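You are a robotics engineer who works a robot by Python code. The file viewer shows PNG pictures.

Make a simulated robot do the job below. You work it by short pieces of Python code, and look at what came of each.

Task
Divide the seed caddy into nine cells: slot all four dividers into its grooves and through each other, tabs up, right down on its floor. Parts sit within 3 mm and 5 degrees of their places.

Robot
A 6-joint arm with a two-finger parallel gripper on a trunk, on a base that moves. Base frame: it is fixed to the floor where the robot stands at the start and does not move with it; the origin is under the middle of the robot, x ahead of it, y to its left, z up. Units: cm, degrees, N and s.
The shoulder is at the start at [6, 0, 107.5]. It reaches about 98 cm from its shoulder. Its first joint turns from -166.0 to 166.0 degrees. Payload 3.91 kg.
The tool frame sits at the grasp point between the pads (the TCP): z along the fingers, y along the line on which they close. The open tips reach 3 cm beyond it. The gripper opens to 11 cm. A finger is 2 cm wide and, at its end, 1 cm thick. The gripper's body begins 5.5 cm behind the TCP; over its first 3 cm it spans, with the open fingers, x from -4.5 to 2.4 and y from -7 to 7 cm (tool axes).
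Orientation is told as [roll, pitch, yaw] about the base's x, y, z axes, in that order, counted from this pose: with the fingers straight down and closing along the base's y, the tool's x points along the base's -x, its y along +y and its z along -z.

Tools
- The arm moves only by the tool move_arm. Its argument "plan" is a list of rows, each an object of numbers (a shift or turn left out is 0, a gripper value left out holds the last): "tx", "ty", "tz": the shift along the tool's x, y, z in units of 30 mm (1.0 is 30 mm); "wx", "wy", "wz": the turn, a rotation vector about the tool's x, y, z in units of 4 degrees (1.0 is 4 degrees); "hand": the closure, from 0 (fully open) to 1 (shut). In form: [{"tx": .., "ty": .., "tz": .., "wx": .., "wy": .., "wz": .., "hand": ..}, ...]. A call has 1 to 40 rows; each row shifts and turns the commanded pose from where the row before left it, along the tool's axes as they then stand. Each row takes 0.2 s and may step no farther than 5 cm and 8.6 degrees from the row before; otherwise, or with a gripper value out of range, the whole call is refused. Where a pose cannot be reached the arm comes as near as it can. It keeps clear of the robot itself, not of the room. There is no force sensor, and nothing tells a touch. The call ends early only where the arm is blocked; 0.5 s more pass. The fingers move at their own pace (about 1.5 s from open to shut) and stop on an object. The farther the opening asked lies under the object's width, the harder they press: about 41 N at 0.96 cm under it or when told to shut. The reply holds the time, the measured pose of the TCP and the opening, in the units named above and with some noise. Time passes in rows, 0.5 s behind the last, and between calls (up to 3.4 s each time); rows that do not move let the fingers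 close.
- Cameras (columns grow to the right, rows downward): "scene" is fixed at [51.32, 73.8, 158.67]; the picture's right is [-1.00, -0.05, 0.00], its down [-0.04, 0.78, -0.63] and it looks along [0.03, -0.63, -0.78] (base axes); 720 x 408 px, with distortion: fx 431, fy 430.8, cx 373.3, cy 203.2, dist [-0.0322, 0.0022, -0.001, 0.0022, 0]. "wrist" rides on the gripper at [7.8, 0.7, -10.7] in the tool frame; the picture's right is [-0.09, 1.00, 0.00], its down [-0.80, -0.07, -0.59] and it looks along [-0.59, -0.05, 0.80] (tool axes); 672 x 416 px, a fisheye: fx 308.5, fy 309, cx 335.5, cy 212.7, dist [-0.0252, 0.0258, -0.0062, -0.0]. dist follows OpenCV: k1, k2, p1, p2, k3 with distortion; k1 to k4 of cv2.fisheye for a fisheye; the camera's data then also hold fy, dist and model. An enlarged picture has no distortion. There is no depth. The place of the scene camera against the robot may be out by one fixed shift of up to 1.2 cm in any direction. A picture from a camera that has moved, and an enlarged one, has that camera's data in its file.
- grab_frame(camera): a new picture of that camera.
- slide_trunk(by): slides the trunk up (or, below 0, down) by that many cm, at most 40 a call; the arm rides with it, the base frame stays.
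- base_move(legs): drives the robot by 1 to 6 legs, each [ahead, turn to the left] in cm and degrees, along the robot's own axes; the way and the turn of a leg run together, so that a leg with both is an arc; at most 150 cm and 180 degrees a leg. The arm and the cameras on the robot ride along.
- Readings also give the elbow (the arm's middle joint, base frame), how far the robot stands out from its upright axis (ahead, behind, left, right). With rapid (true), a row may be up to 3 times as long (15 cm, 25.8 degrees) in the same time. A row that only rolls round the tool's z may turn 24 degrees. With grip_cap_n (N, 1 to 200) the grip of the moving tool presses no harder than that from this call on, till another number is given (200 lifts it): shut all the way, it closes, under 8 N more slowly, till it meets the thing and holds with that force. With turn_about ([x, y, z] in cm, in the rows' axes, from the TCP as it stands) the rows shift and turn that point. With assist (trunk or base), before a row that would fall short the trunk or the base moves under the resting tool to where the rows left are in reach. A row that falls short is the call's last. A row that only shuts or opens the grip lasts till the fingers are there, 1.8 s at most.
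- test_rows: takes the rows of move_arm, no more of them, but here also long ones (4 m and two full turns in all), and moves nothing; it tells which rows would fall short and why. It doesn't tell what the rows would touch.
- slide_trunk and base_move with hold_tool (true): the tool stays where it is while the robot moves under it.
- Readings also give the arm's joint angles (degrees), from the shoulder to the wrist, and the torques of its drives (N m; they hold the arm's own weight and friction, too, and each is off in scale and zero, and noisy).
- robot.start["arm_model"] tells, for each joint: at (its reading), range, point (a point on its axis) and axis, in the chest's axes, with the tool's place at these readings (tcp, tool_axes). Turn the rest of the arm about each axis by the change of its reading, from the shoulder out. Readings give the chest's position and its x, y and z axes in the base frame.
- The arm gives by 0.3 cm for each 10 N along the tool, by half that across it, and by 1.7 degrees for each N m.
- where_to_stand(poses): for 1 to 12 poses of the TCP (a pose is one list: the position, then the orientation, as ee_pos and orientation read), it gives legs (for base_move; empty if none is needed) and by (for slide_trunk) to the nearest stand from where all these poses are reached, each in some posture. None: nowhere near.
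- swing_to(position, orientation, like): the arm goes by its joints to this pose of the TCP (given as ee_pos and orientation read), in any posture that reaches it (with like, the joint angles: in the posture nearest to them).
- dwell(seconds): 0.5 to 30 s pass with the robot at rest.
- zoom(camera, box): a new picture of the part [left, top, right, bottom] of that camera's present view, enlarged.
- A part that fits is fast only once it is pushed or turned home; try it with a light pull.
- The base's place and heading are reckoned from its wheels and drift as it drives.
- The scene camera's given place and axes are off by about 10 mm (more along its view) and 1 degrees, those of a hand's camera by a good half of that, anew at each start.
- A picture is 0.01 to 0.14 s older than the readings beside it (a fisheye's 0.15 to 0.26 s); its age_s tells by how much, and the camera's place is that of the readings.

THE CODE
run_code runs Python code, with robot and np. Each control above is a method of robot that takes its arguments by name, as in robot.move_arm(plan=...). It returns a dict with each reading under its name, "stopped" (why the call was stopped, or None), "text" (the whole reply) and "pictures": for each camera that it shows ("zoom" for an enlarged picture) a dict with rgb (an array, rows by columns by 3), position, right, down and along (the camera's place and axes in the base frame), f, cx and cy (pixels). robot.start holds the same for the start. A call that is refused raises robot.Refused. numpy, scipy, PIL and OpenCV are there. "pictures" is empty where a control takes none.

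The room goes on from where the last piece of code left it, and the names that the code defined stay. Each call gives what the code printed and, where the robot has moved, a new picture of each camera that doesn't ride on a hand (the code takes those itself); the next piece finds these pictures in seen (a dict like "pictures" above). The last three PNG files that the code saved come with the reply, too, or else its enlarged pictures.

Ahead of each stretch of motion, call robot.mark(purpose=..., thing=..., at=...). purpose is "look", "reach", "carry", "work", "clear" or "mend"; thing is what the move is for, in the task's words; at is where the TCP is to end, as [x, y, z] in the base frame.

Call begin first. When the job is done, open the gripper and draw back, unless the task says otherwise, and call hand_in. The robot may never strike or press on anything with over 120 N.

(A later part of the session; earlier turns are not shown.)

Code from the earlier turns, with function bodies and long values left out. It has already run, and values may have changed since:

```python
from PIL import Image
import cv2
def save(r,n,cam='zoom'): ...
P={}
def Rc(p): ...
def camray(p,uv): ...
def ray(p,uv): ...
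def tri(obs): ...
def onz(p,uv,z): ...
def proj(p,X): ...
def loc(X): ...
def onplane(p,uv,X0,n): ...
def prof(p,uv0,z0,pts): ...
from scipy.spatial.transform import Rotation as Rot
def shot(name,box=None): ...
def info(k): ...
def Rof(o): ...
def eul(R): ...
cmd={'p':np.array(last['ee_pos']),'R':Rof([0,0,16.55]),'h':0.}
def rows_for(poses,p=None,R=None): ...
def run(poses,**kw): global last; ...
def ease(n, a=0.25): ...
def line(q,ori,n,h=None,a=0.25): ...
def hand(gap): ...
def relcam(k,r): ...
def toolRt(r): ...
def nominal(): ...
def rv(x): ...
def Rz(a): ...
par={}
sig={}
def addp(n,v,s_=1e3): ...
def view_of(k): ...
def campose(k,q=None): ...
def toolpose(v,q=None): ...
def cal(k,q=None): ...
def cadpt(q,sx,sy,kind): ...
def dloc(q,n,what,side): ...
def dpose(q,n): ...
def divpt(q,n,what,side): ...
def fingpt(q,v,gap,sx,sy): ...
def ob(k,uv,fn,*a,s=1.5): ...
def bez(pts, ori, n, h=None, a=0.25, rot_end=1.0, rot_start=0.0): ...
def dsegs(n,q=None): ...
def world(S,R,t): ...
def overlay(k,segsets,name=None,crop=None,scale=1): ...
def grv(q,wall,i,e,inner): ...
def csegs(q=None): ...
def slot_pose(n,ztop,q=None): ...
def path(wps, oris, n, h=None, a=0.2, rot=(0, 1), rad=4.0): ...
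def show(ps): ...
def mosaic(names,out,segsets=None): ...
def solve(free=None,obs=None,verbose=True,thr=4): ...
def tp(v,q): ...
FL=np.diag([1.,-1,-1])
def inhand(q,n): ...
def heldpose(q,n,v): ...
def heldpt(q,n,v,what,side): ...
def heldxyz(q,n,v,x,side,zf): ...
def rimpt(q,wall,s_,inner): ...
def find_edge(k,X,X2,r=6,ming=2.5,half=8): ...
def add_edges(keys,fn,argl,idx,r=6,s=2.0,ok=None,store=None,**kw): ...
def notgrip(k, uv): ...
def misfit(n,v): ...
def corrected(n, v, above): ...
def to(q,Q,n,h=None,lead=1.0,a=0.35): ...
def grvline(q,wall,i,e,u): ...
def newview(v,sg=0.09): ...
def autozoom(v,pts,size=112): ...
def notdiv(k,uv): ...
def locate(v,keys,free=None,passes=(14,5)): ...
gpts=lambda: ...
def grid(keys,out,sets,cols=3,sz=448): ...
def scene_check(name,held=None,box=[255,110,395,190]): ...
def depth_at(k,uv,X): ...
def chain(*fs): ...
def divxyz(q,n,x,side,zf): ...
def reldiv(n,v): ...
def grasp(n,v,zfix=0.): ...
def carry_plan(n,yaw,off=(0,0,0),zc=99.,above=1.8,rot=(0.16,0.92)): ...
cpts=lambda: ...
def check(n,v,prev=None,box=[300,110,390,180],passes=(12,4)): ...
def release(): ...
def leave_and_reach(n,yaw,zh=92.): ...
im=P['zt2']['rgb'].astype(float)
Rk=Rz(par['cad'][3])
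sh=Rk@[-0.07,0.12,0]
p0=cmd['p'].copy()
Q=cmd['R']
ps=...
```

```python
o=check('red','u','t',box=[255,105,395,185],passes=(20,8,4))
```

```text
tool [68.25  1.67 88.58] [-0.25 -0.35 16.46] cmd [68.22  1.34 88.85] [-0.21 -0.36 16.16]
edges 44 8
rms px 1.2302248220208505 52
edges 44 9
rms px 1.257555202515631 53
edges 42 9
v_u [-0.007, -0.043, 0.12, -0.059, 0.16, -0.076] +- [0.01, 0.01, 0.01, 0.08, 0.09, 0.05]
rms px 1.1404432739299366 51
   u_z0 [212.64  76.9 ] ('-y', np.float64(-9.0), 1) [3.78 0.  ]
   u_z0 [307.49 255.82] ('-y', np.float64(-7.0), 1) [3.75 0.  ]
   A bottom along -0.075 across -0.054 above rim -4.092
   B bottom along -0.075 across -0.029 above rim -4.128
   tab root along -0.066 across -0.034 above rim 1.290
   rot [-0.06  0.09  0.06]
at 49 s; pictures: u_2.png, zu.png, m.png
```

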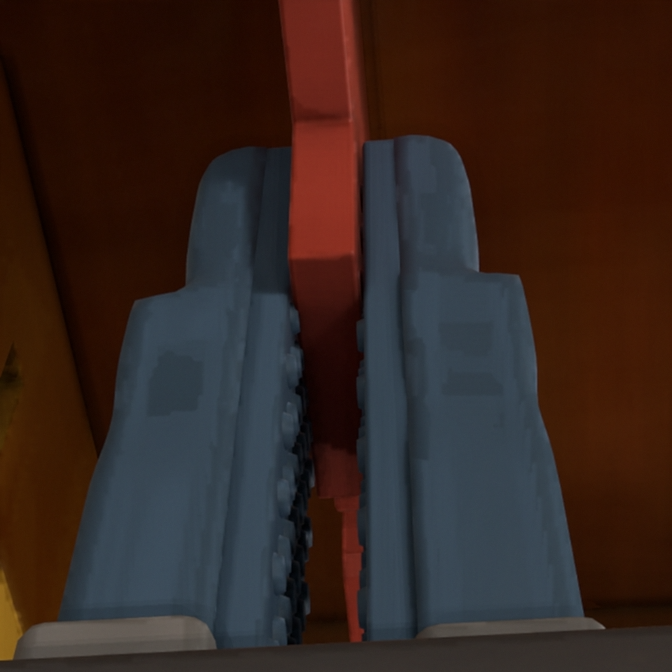

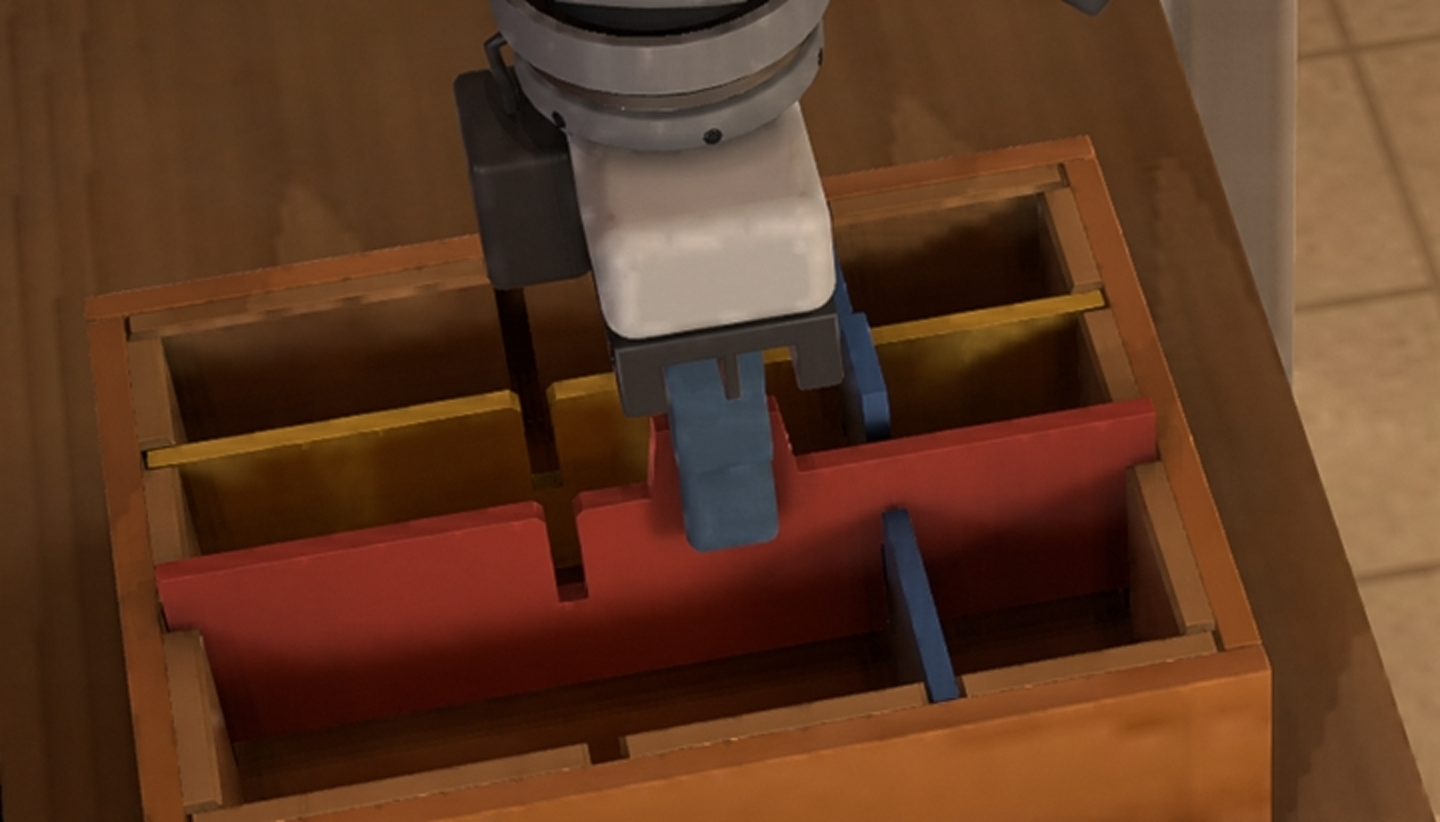

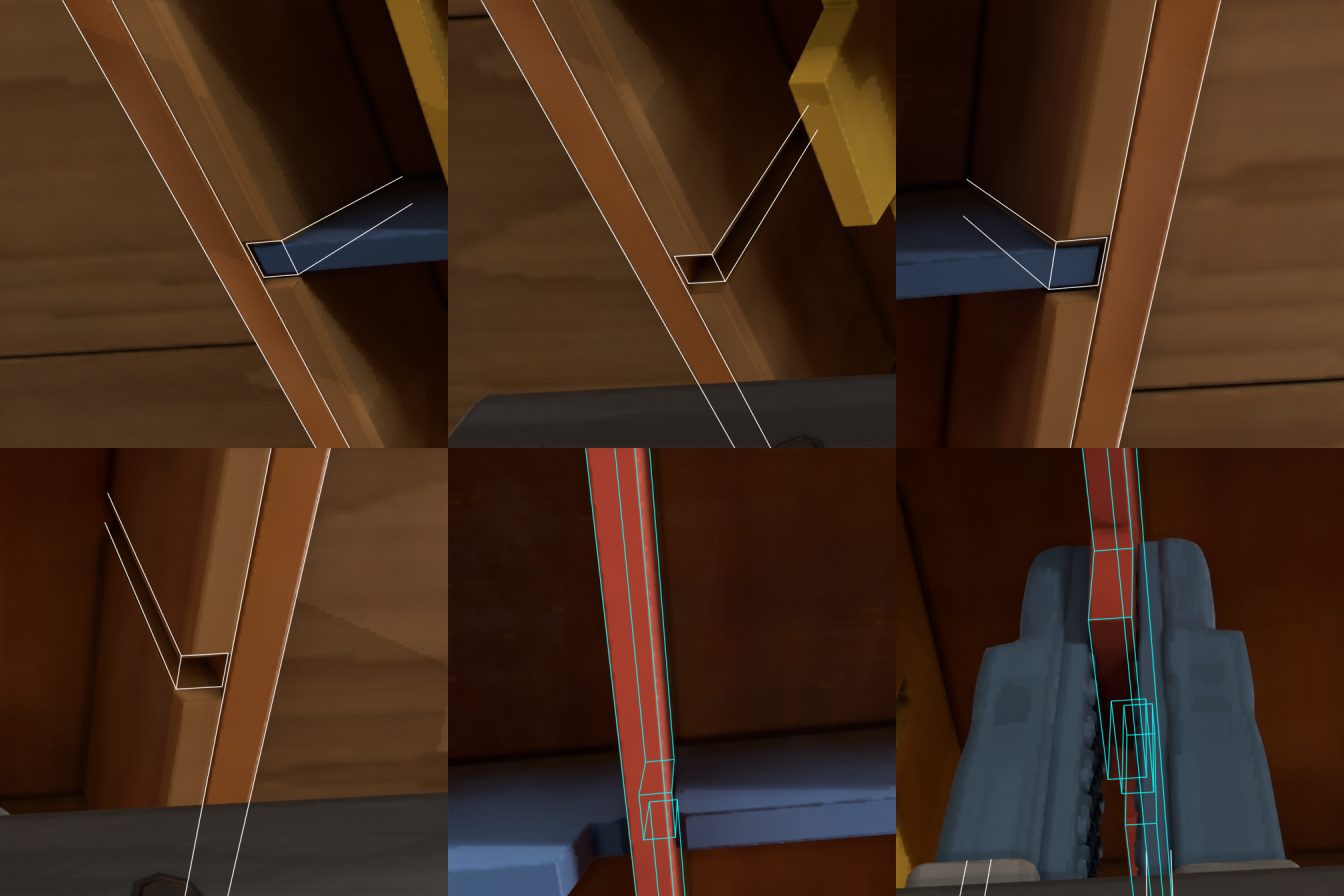

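```python
q_=cmd['p']+Rk@[-0.06,-0.03,0]+[0,0,-1.48-0.27]
robot.mark(purpose='work',thing='red divider',at=q_.tolist())
r=run(to(q_,cmd['R'],4,lead=0.6))
```

```text
t 50.0 stopped None ee [68.19, 1.67, 87.12] [-0.3, 0.0, 16.4] gap 0.55 | cmd [68.17  1.29 87.1 ] [-0.21 -0.36 16.16]
 joints [17.3, 38.2, 0.0, 108.8, -0.5, 32.8, -16.7] tq [-0.22, -17.39, -0.77, -4.13, -0.26, 0.46, 0.08] chest [11.29, 0.55, 107.54]
at 50 s; pictures: scene
```

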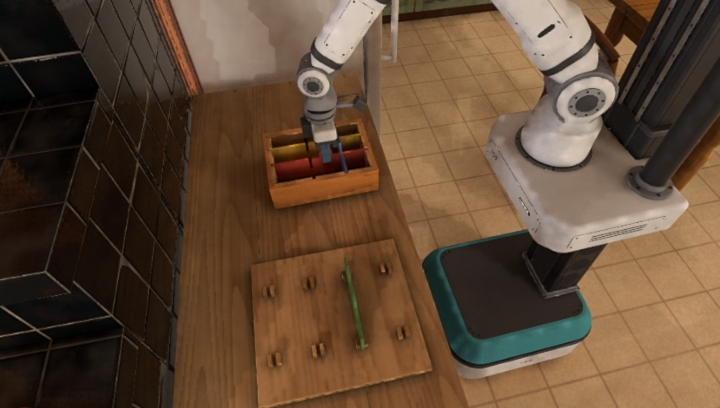

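```python
o=check('red','x','u',box=[255,105,395,185],passes=(20,8,4))
```

```text
tool [68.27  1.59 87.19] [-0.33 -0.13 16.43] cmd [68.17  1.29 87.1 ] [-0.21 -0.36 16.16]
edges 37 9
rms px 1.2237320778089011 46
edges 37 9
rms px 1.189513666194901 46
edges 35 9
v_x [-0.059, -0.002, 0.068, -0.037, 0.065, -0.11] +- [0.01, 0.01, 0.01, 0.07, 0.07, 0.06]
rms px 1.0224914684210196 44
   x_z0 [291.12 253.82] ('-y', np.float64(-7.0), 1) [4. 0.]
   A bottom along -0.022 across 0.000 above rim -5.561
   B bottom along -0.022 across 0.001 above rim -5.548
   tab root along -0.025 across -0.001 above rim -0.151
   rot [ 0.02 -0.03  0.  ]
at 50 s; pictures: x_2.png, zx.png, m.png
```

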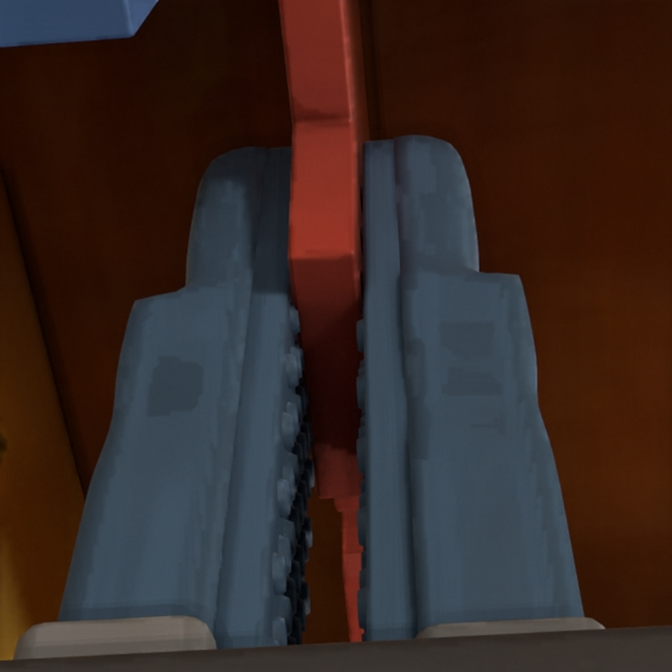

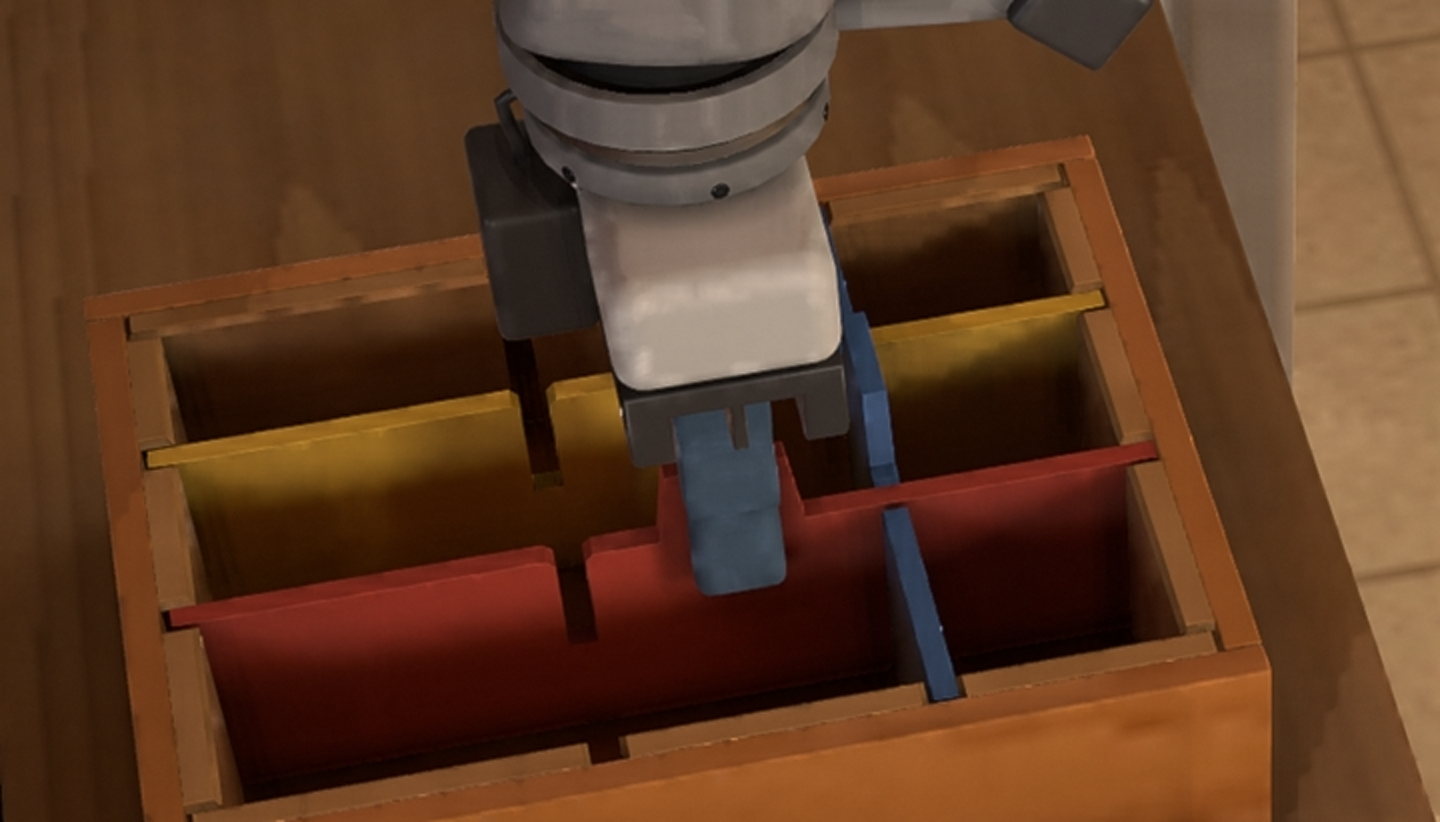

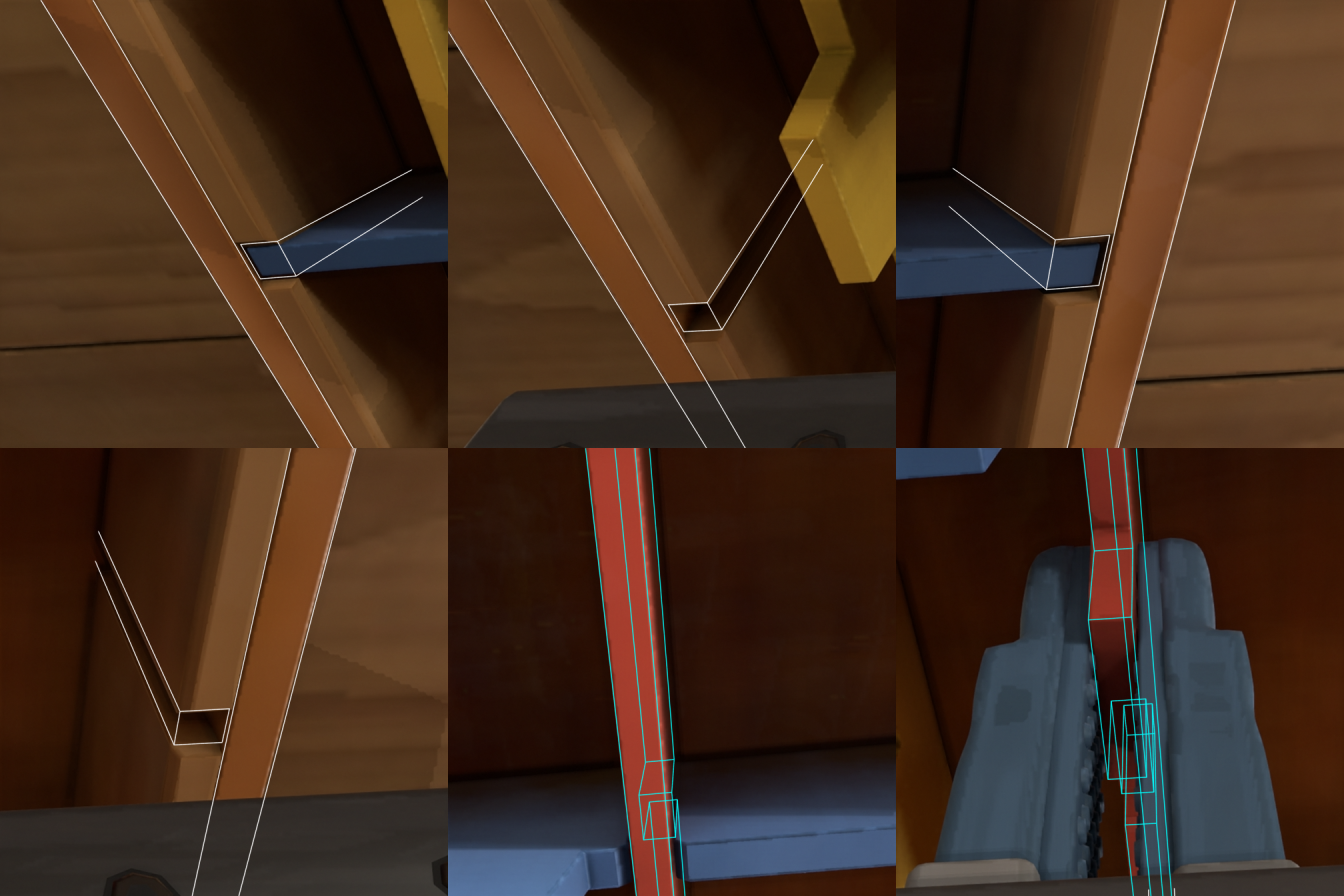

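```python
def leave_and_reach(n,yaw,zh=92.,off=(0,0)):
    y=par[n][:2]+np.array(off);p1=release();p0=cmd['p']
    ps=path([[p0[0],p0[1],96.5],[y[0],y[1],96.5],[y[0],y[1],zh]],[0,0,yaw],None,None,a=0.15,rot=(0.13,0.93),rad=[(5,8),(9,4.3)])
    return p1,[(a,b,hand(2.6) if i<4 else hand(3.6)) for i,(a,b,_) in enumerate(ps)]
p1,p2=leave_and_reach('green',par['green'][2]-0.1,off=(0.03,-0.15));tr=robot.test_rows(plan=rows_for(p1+p2))['text'];print(tr,len(p2))
if tr.startswith('every'):
    robot.mark(purpose='clear',thing='red divider',at=p1[-1][0].tolist());r=run(p1)
    robot.mark(purpose='reach',thing='green divider',at=[float(par['green'][0]),float(par['green'][1]),86.9]);r=run(p2)
```

```text
every row is in reach 18
t 50.8 stopped None ee [68.06, 1.55, 86.87] [-0.3, 0.0, 16.4] gap 2.62 | cmd [68.17  1.29 87.1 ] [-0.21 -0.36 16.16]
 joints [17.3, 38.3, 0.0, 109.0, -0.5, 32.5, -16.7] tq [-0.53, -20.76, -0.89, -6.56, -0.07, 0.04, 0.04] chest [11.29, 0.54, 107.52]
t 54.9 stopped None ee [58.83, 38.13, 91.87] [0.1, 0.1, 105.5] gap 3.62 | cmd [58.79 37.96 92.  ] [  0.     0.   105.12]
 joints [-24.3, 37.2, 0.0, 100.2, -0.1, 42.6, -64.6] tq [-0.69, -20.81, -0.81, -7.49, -0.19, 0.05, 0.03] chest [11.3, 0.55, 107.52]
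at 55 s; pictures: scene
```

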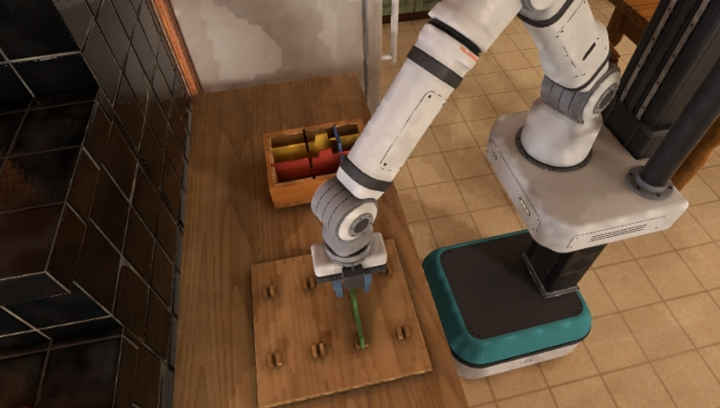

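```python
newview('A',0.3);par['v_A'][:3]=par['v_i'][:3];shot('A_1',[275,0,395,120]);shot('A_2',[265,110,415,260])
alld=[(world(dsegs(n),*dpose(par,n)),(255,255,255)) for n in('green',)]
scene_check('zA');grid(['A_1','A_2'],'m',None,cols=2,sz=672);grid(['A_1','A_2'],'m2',alld,cols=2,sz=672)
```

```text
tool [58.52 38.13 91.89] [  0.16   0.15 105.49] cmd [58.79 37.96 92.  ] [  0.     0.   105.12]
at 55 s; pictures: zA.png, m.png, m2.png
```

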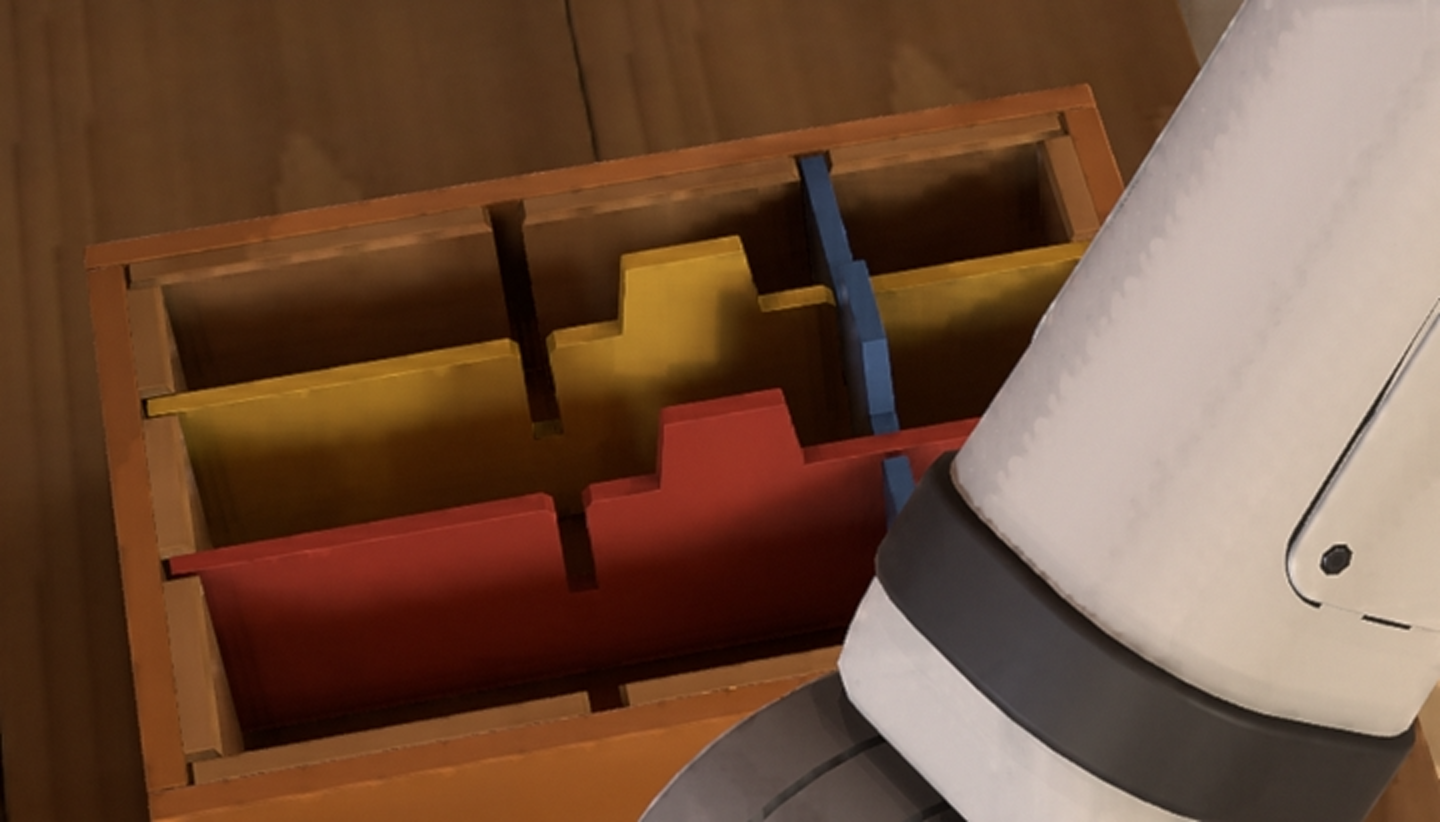

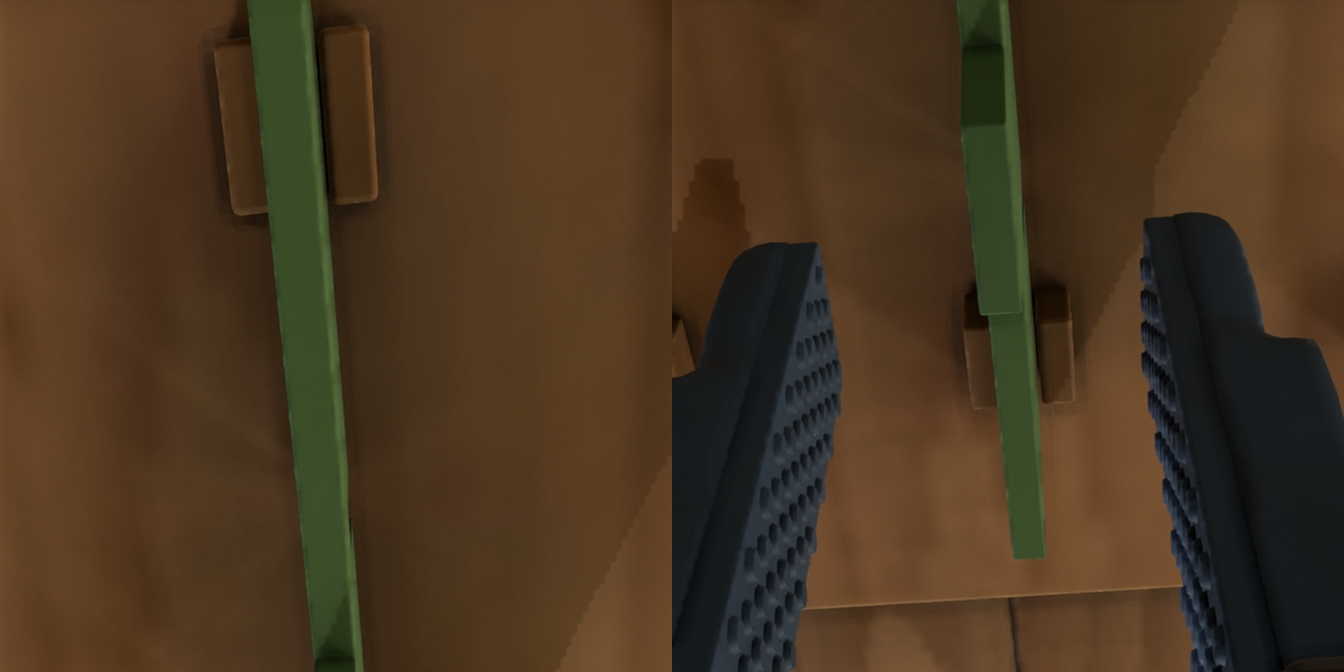

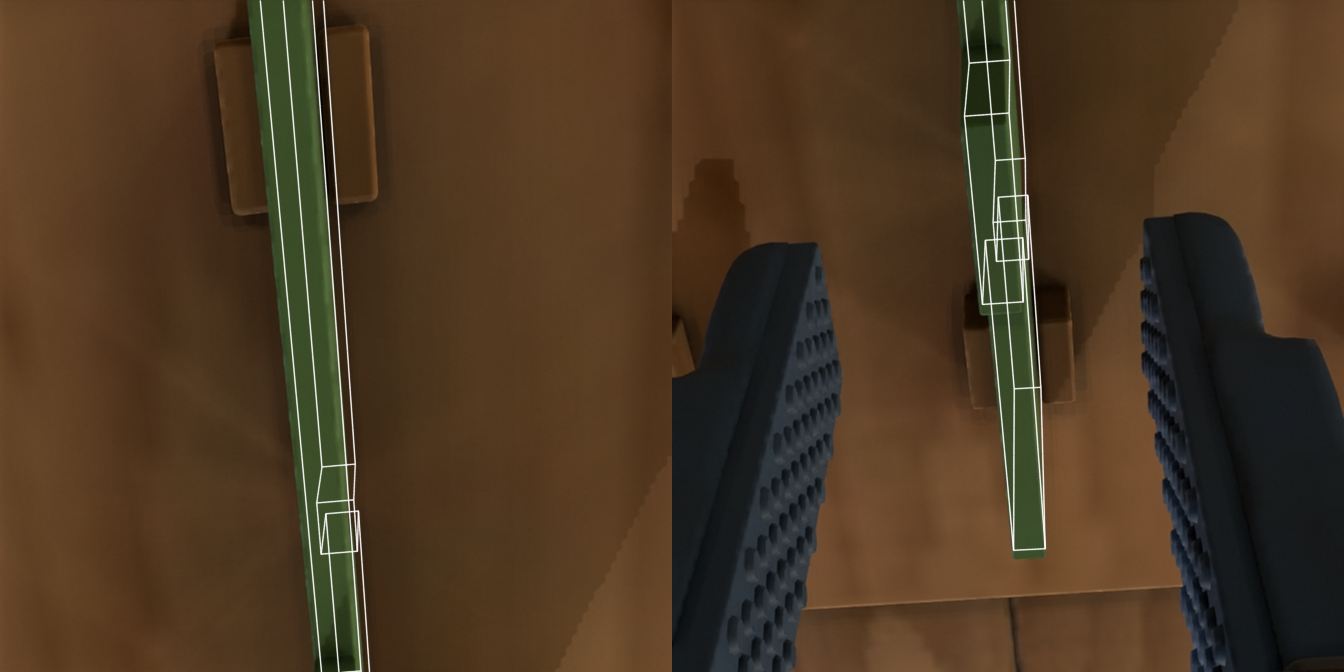

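```python
sig['v_A']=(np.r_[0.3,0.05,0.15,0,0,0],np.array([.2,.2,.1,.1,.1,.15]))
obi=[(k,np.array(uv,float),divpt,a,1.5) for k,uv,a in [('A_2',(289,127),('green','tA',-1)),('A_2',(333,124),('green','tA',1)),('A_2',(308,315),('green','tB',-1)),('A_2',(349,312),('green','tB',1)),('A_2',(342,559),('green','B',-1)),('A_2',(373,557),('green','B',1))]]
solve(['v_A'],obi)
print(add_edges(['A_1'],divxyz,[('green',x,-1,0) for x in np.arange(-8.5,-2.4,0.6)],1,r=8,store=obi))
solve(['v_A'],obi);reldiv('green','A')
R,t=toolpose('A');y=par['green']
assert np.linalg.norm(t[:2]-y[:2])<0.5
r=grasp('green','A',0.1)
```

```text
v_A [0.334, 0.018, 0.137, 0.001, -0.014, -0.173] +- [0.01, 0.03, 0.06, 0.1, 0.1, 0.13]
rms px 0.4948382064616529 6
11
v_A [0.32, 0.016, 0.132, -0.01, 0.051, -0.494] +- [0.01, 0.03, 0.06, 0.1, 0.1, 0.08]
rms px 0.6063651190665668 17
tool [58.84 38.14 92.02] [  0.22   0.14 104.99] divider in tool [-0.01  0.05  7.14] [-0.47 -0.14 -0.23]
t 56.8 stopped None ee [58.55, 38.11, 86.76] [0.1, 0.1, 105.5] gap 0.53 | cmd [58.72 37.93 86.96] [  0.     0.   105.12]
 joints [-24.3, 42.1, 0.0, 101.0, -0.1, 37.0, -64.6] tq [-0.27, -21.82, -0.82, -6.72, -0.07, -0.05, 0.02] chest [11.3, 0.55, 107.52]
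at 57 s; pictures: scene
```

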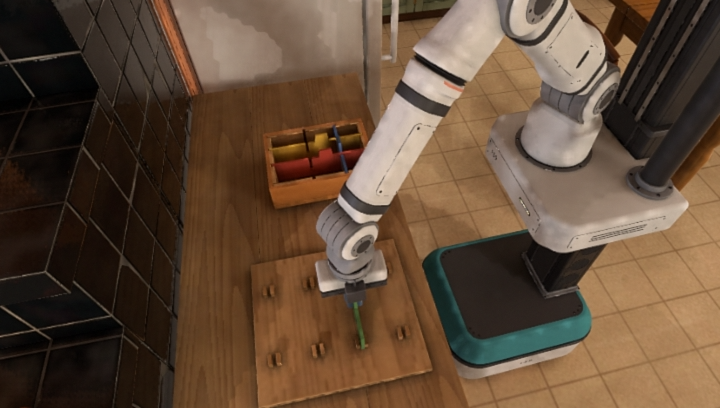

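```python
newview('B',0.3);shot('B_1',[275,0,395,120]);shot('B_2',[265,130,405,270])
ps=carry_plan('green',par['cad'][3]-90-0.2,off=(0.12,-0.15,0),zc=100,above=2.9,rot=(0.17,0.91));show(ps[-6:]);print(len(ps),robot.test_rows(plan=rows_for(ps))['text'])
```

```text
tool [58.31 38.02 86.75] [  0.01   0.07 105.6 ] cmd [58.72 37.93 86.96] [  0.     0.   105.12]
[70.27  6.49 99.98] [  0.   0. -59.] None
[71.01  4.48 99.81] [  0.     0.   -66.81] None
[71.88  2.12 99.17] [  0.     0.   -73.94] None
[72.59  0.2  97.44] [  0.     0.   -73.94] None
[72.69 -0.09 96.17] [  0.     0.   -73.94] None
[72.69 -0.1  95.74] [  0.     0.   -73.94] None
31 every row is in reach
at 57 s; pictures: scene, B_0.png, B_1.png, B_2.png
```

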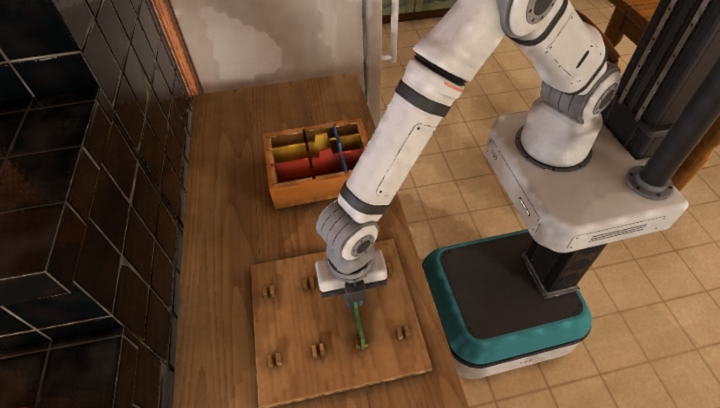

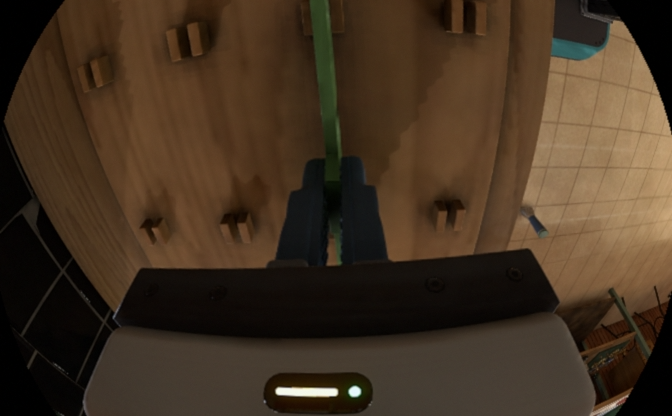

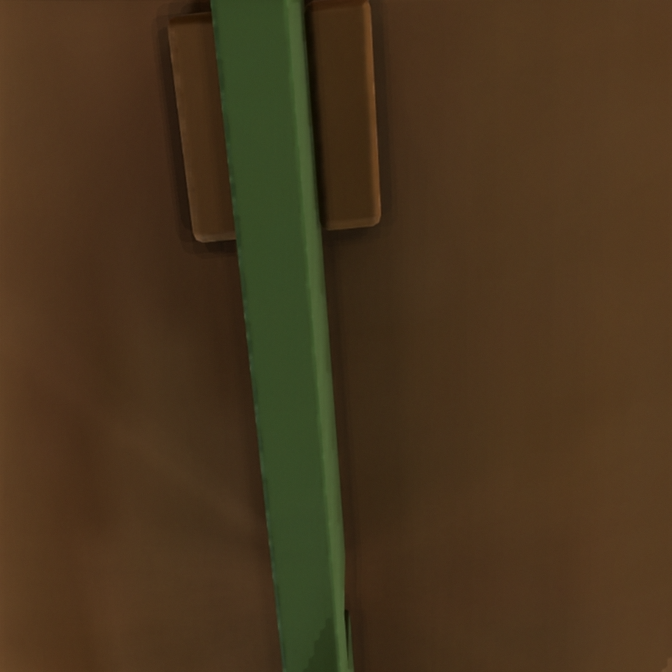

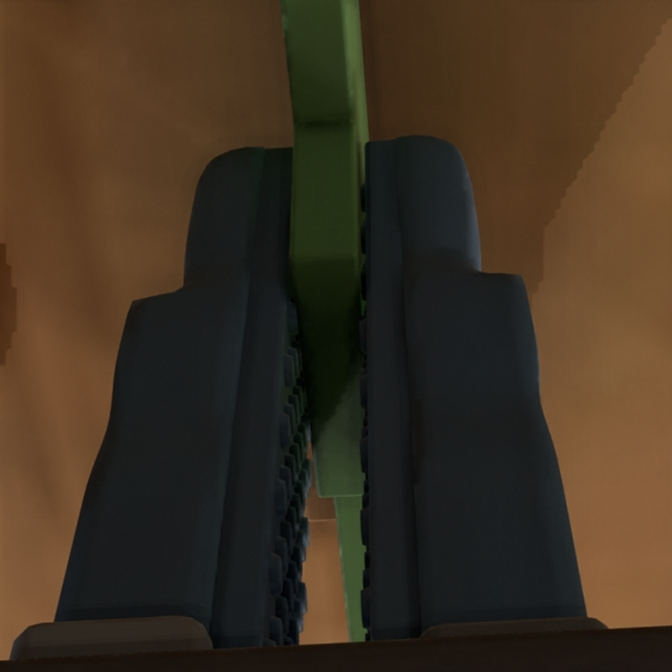

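```python
robot.mark(purpose='carry',thing='green divider',at=[float(ps[-1][0][0]),float(ps[-1][0][1]),87.2])
r=run(ps)
```

```text
t 63.3 stopped None ee [72.72, 0.19, 95.56] [-0.1, -0.2, -73.6] gap 0.52 | cmd [72.69 -0.1  95.74] [  0.     0.   -73.94]
 joints [18.6, 34.6, 0.0, 97.9, -0.5, 47.5, 71.9] tq [-0.8, -21.53, -0.86, -7.56, -0.12, -0.11, 0.06] chest [11.3, 0.54, 107.53]
at 63 s; pictures: scene
```

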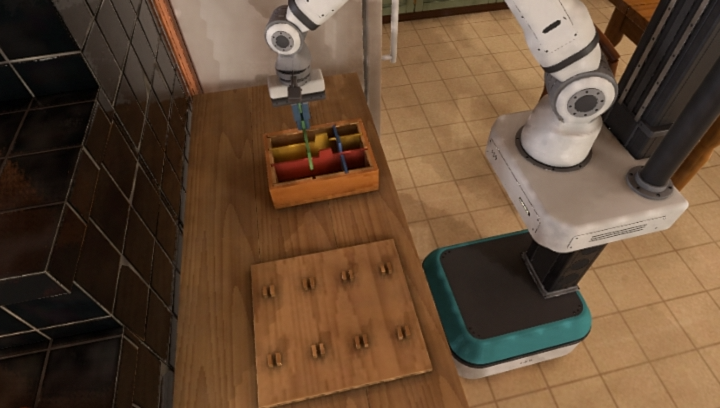

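```python
Rt,tt=toolpose('B');Rd,td=dpose(par,'green');r0=np.degrees(Rot.from_matrix(Rt.T@Rd@(FL@Rz(180)).T).as_rotvec());print(r0)
addp('h_green',[0.0,0,2.0,-0.29,r0[1],0.05],[0.12,0.05,0.12,0.2,0.12,0.2])
o=check('green','C','k',box=[275,110,365,180],passes=(18,8,4))
grid(['C_1','C_2'],'m2',None,cols=2,sz=672)
```

```text
[-0.68 -0.07  0.38]
tool [72.86  0.14 95.53] [ -0.03  -0.28 -73.58] cmd [72.69 -0.1  95.74] [  0.     0.   -73.94]
edges 109 15
rms px 1.2705904123353244 124
edges 122 6
rms px 0.8923098189734977 128
edges 122 12
v_C [-0.217, -0.057, 0.297, -0.008, 0.071, 0.005] +- [0.02, 0.01, 0.01, 0.05, 0.06, 0.03]
rms px 0.7572883548800552 134
   A bottom along 0.031 across 0.072 above rim 2.929
   B bottom along 0.030 across 0.105 above rim 3.028
   tab root along -0.001 across 0.072 above rim 8.386
   rot [ 0.19 -0.34  0.11]
at 63 s; pictures: zC.png, m.png, m2.png
```

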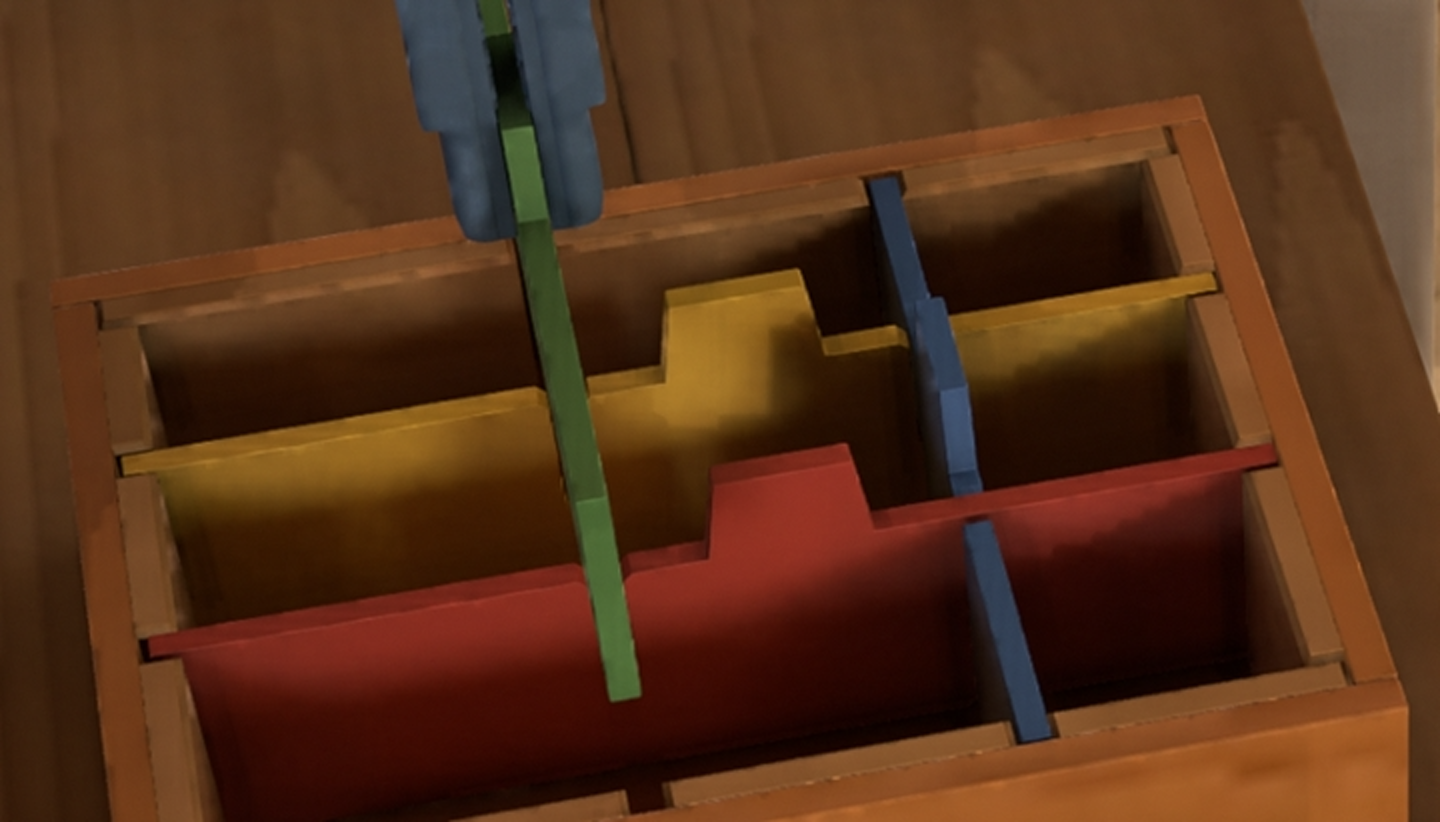

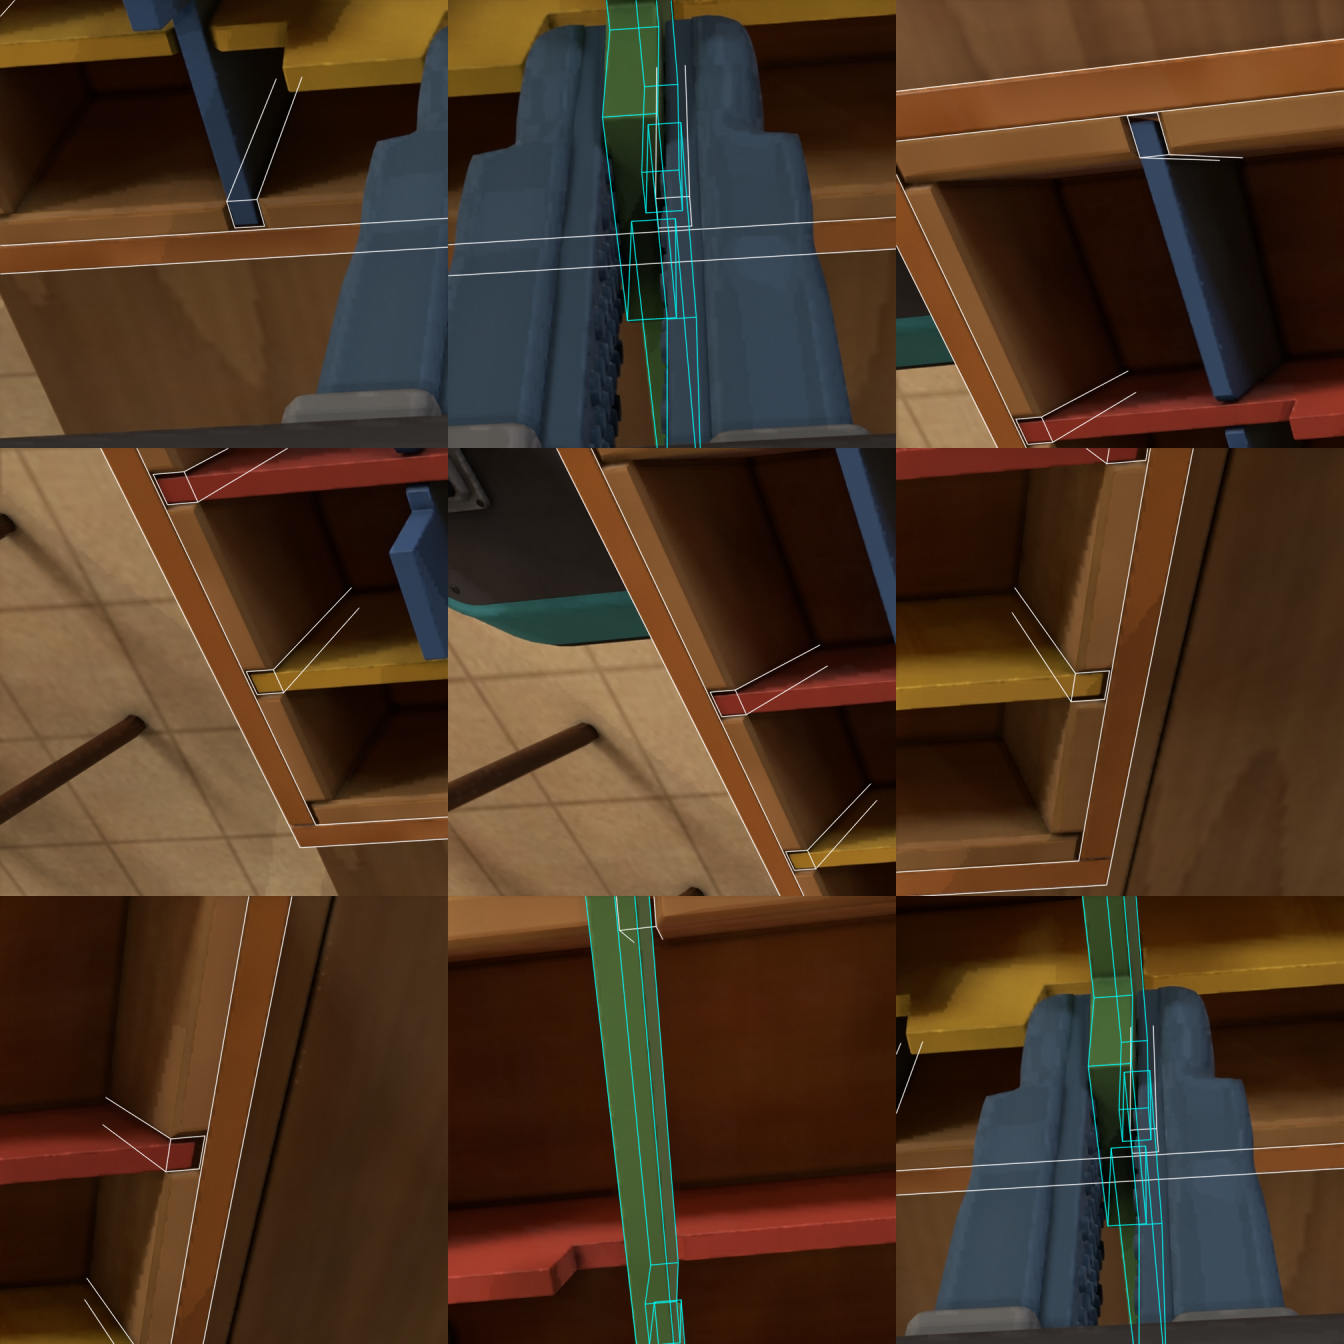

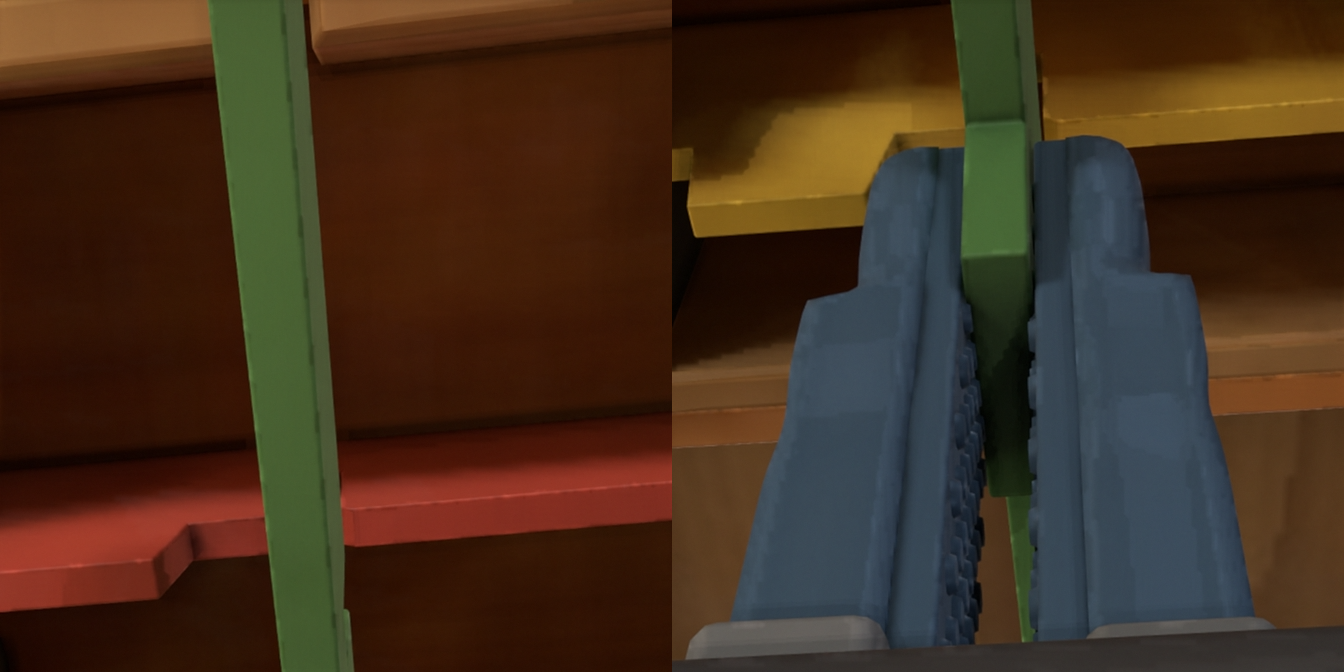

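```python
obh=[(k,np.array(uv,float),heldpt,a,1.5) for k,uv,a in [('C_2',(290,256),('green','C','tA',-1)),('C_2',(356,252),('green','C','tA',1)),('C_2',(319,497),('green','C','tB',-1)),('zC',(288,250),('green','C','A',1)),('zC',(303,248),('green','C','A',-1))]]
solve(['h_green'],obh,verbose=False)
print(add_edges(['C_1'],heldxyz,[('green','C',x,-1,0) for x in np.arange(-8.6,-3.4,0.5)]+[('green','C',x,1,1) for x in np.arange(-8,-3.6,0.6)],2,r=6,s=2,store=obh))
solve(['h_green'],obh);misfit('green','C')
def incad(k,uv,z): return Rk.T@(onz(cal(k),uv,par['cad'][2]+z)-par['cad'][:3])
print('red slot +X wall',incad('C_1',(343,512),-0.3),incad('C_1',(345,545),-0.3),'yellow slot +X wall',incad('C_2',(372,125),-0.3),'groove wall',incad('C_1',(314,52),-0.135),'expected',par['gx'][1]+0.365)
print('red tab',incad('C_1',(160,598),1.86),'yellow tab',incad('C_2',(24,237),1.86))
q_,Q=corrected('green','C',0.35);print(q_-cmd['p'],eul(Q))
assert np.linalg.norm((q_-cmd['p'])[:2])<0.3
robot.mark(purpose='carry',thing='green divider',at=[float(q_[0]),float(q_[1]),87.1])
r=run(to(q_,Q,3,lead=0.7))
```

```text
rms px 0.6698524817871616 5
18
h_green [0.003, 0.012, 1.967, -0.211, -0.098, -0.017] +- [0.04, 0.01, 0.06, 0.1, 0.12, 0.09]
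rms px 0.6498564056162477 23
   A bottom along 0.030 across 0.066 above rim 2.957
   B bottom along 0.030 across 0.118 above rim 3.066
   tab root along -0.004 across 0.084 above rim 8.419
   rot [ 0.11 -0.37  0.18]
red slot +X wall [ 2.68  1.95 -0.3 ] [ 2.67  1.44 -0.3 ] yellow slot +X wall [ 2.72 -3.42 -0.3 ] groove wall [ 2.77  7.71 -0.14] expected 2.7491038562027548
red tab [-0.1   1.45  1.86] yellow tab [-2.8  -3.87  1.86]
[-0.07 -0.04 -2.67] [ -0.11   0.37 -74.12]
t 64.4 stopped None ee [72.62, 0.3, 93.01] [-0.1, 0.1, -74.1] gap 0.52 | cmd [72.62 -0.13 93.07] [ -0.11   0.37 -74.12]
 joints [18.7, 36.7, 0.0, 98.9, 0.2, 44.4, 71.8] tq [0.1, -20.5, -0.81, -7.91, -0.09, -0.08, -0.02] chest [11.29, 0.55, 107.53]
at 64 s; pictures: scene
```

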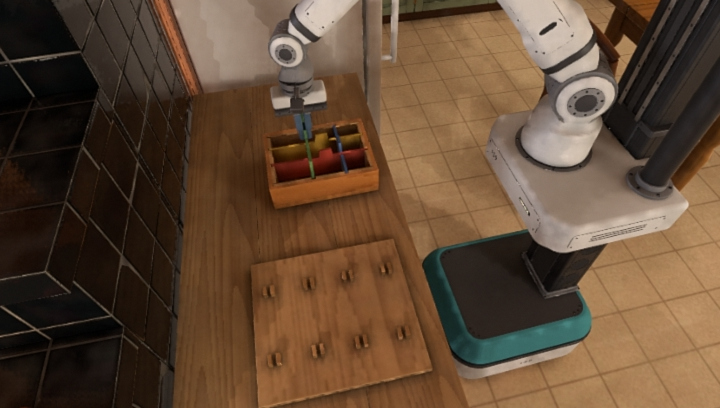

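```python
par['v_C_']=np.r_[-0.2,0,0.1,0,0,0];o=check('green','D','C_',box=[275,120,365,190],passes=(20,8,4));del par['v_C_']
```

```text
tool [72.62  0.21 93.01] [ -0.02   0.11 -74.03] cmd [72.62 -0.13 93.07] [ -0.11   0.37 -74.12]
edges 111 8
rms px 2.8961218261091624 119
edges 107 7
rms px 1.3781643619221702 114
edges 107 7
v_D [-0.125, -0.087, 0.044, -0.023, -0.007, -0.004] +- [0.02, 0.01, 0.01, 0.05, 0.06, 0.03]
rms px 0.751785281773796 114
   D_z5 [232.51 626.9 ] ('-y', np.float64(11.0), 1) [3.97 0.  ]
   D_z7 [561.74 432.1 ] ('-y', np.float64(-8.0), 1) [-3.58  0.  ]
   A bottom along -0.094 across 0.022 above rim 0.249
   B bottom along -0.095 across -0.060 above rim 0.251
   tab root along -0.095 across -0.042 above rim 5.652
   rot [ 0.19 -0.01 -0.28]
at 64 s; pictures: D_2.png, zD.png, m.png
```

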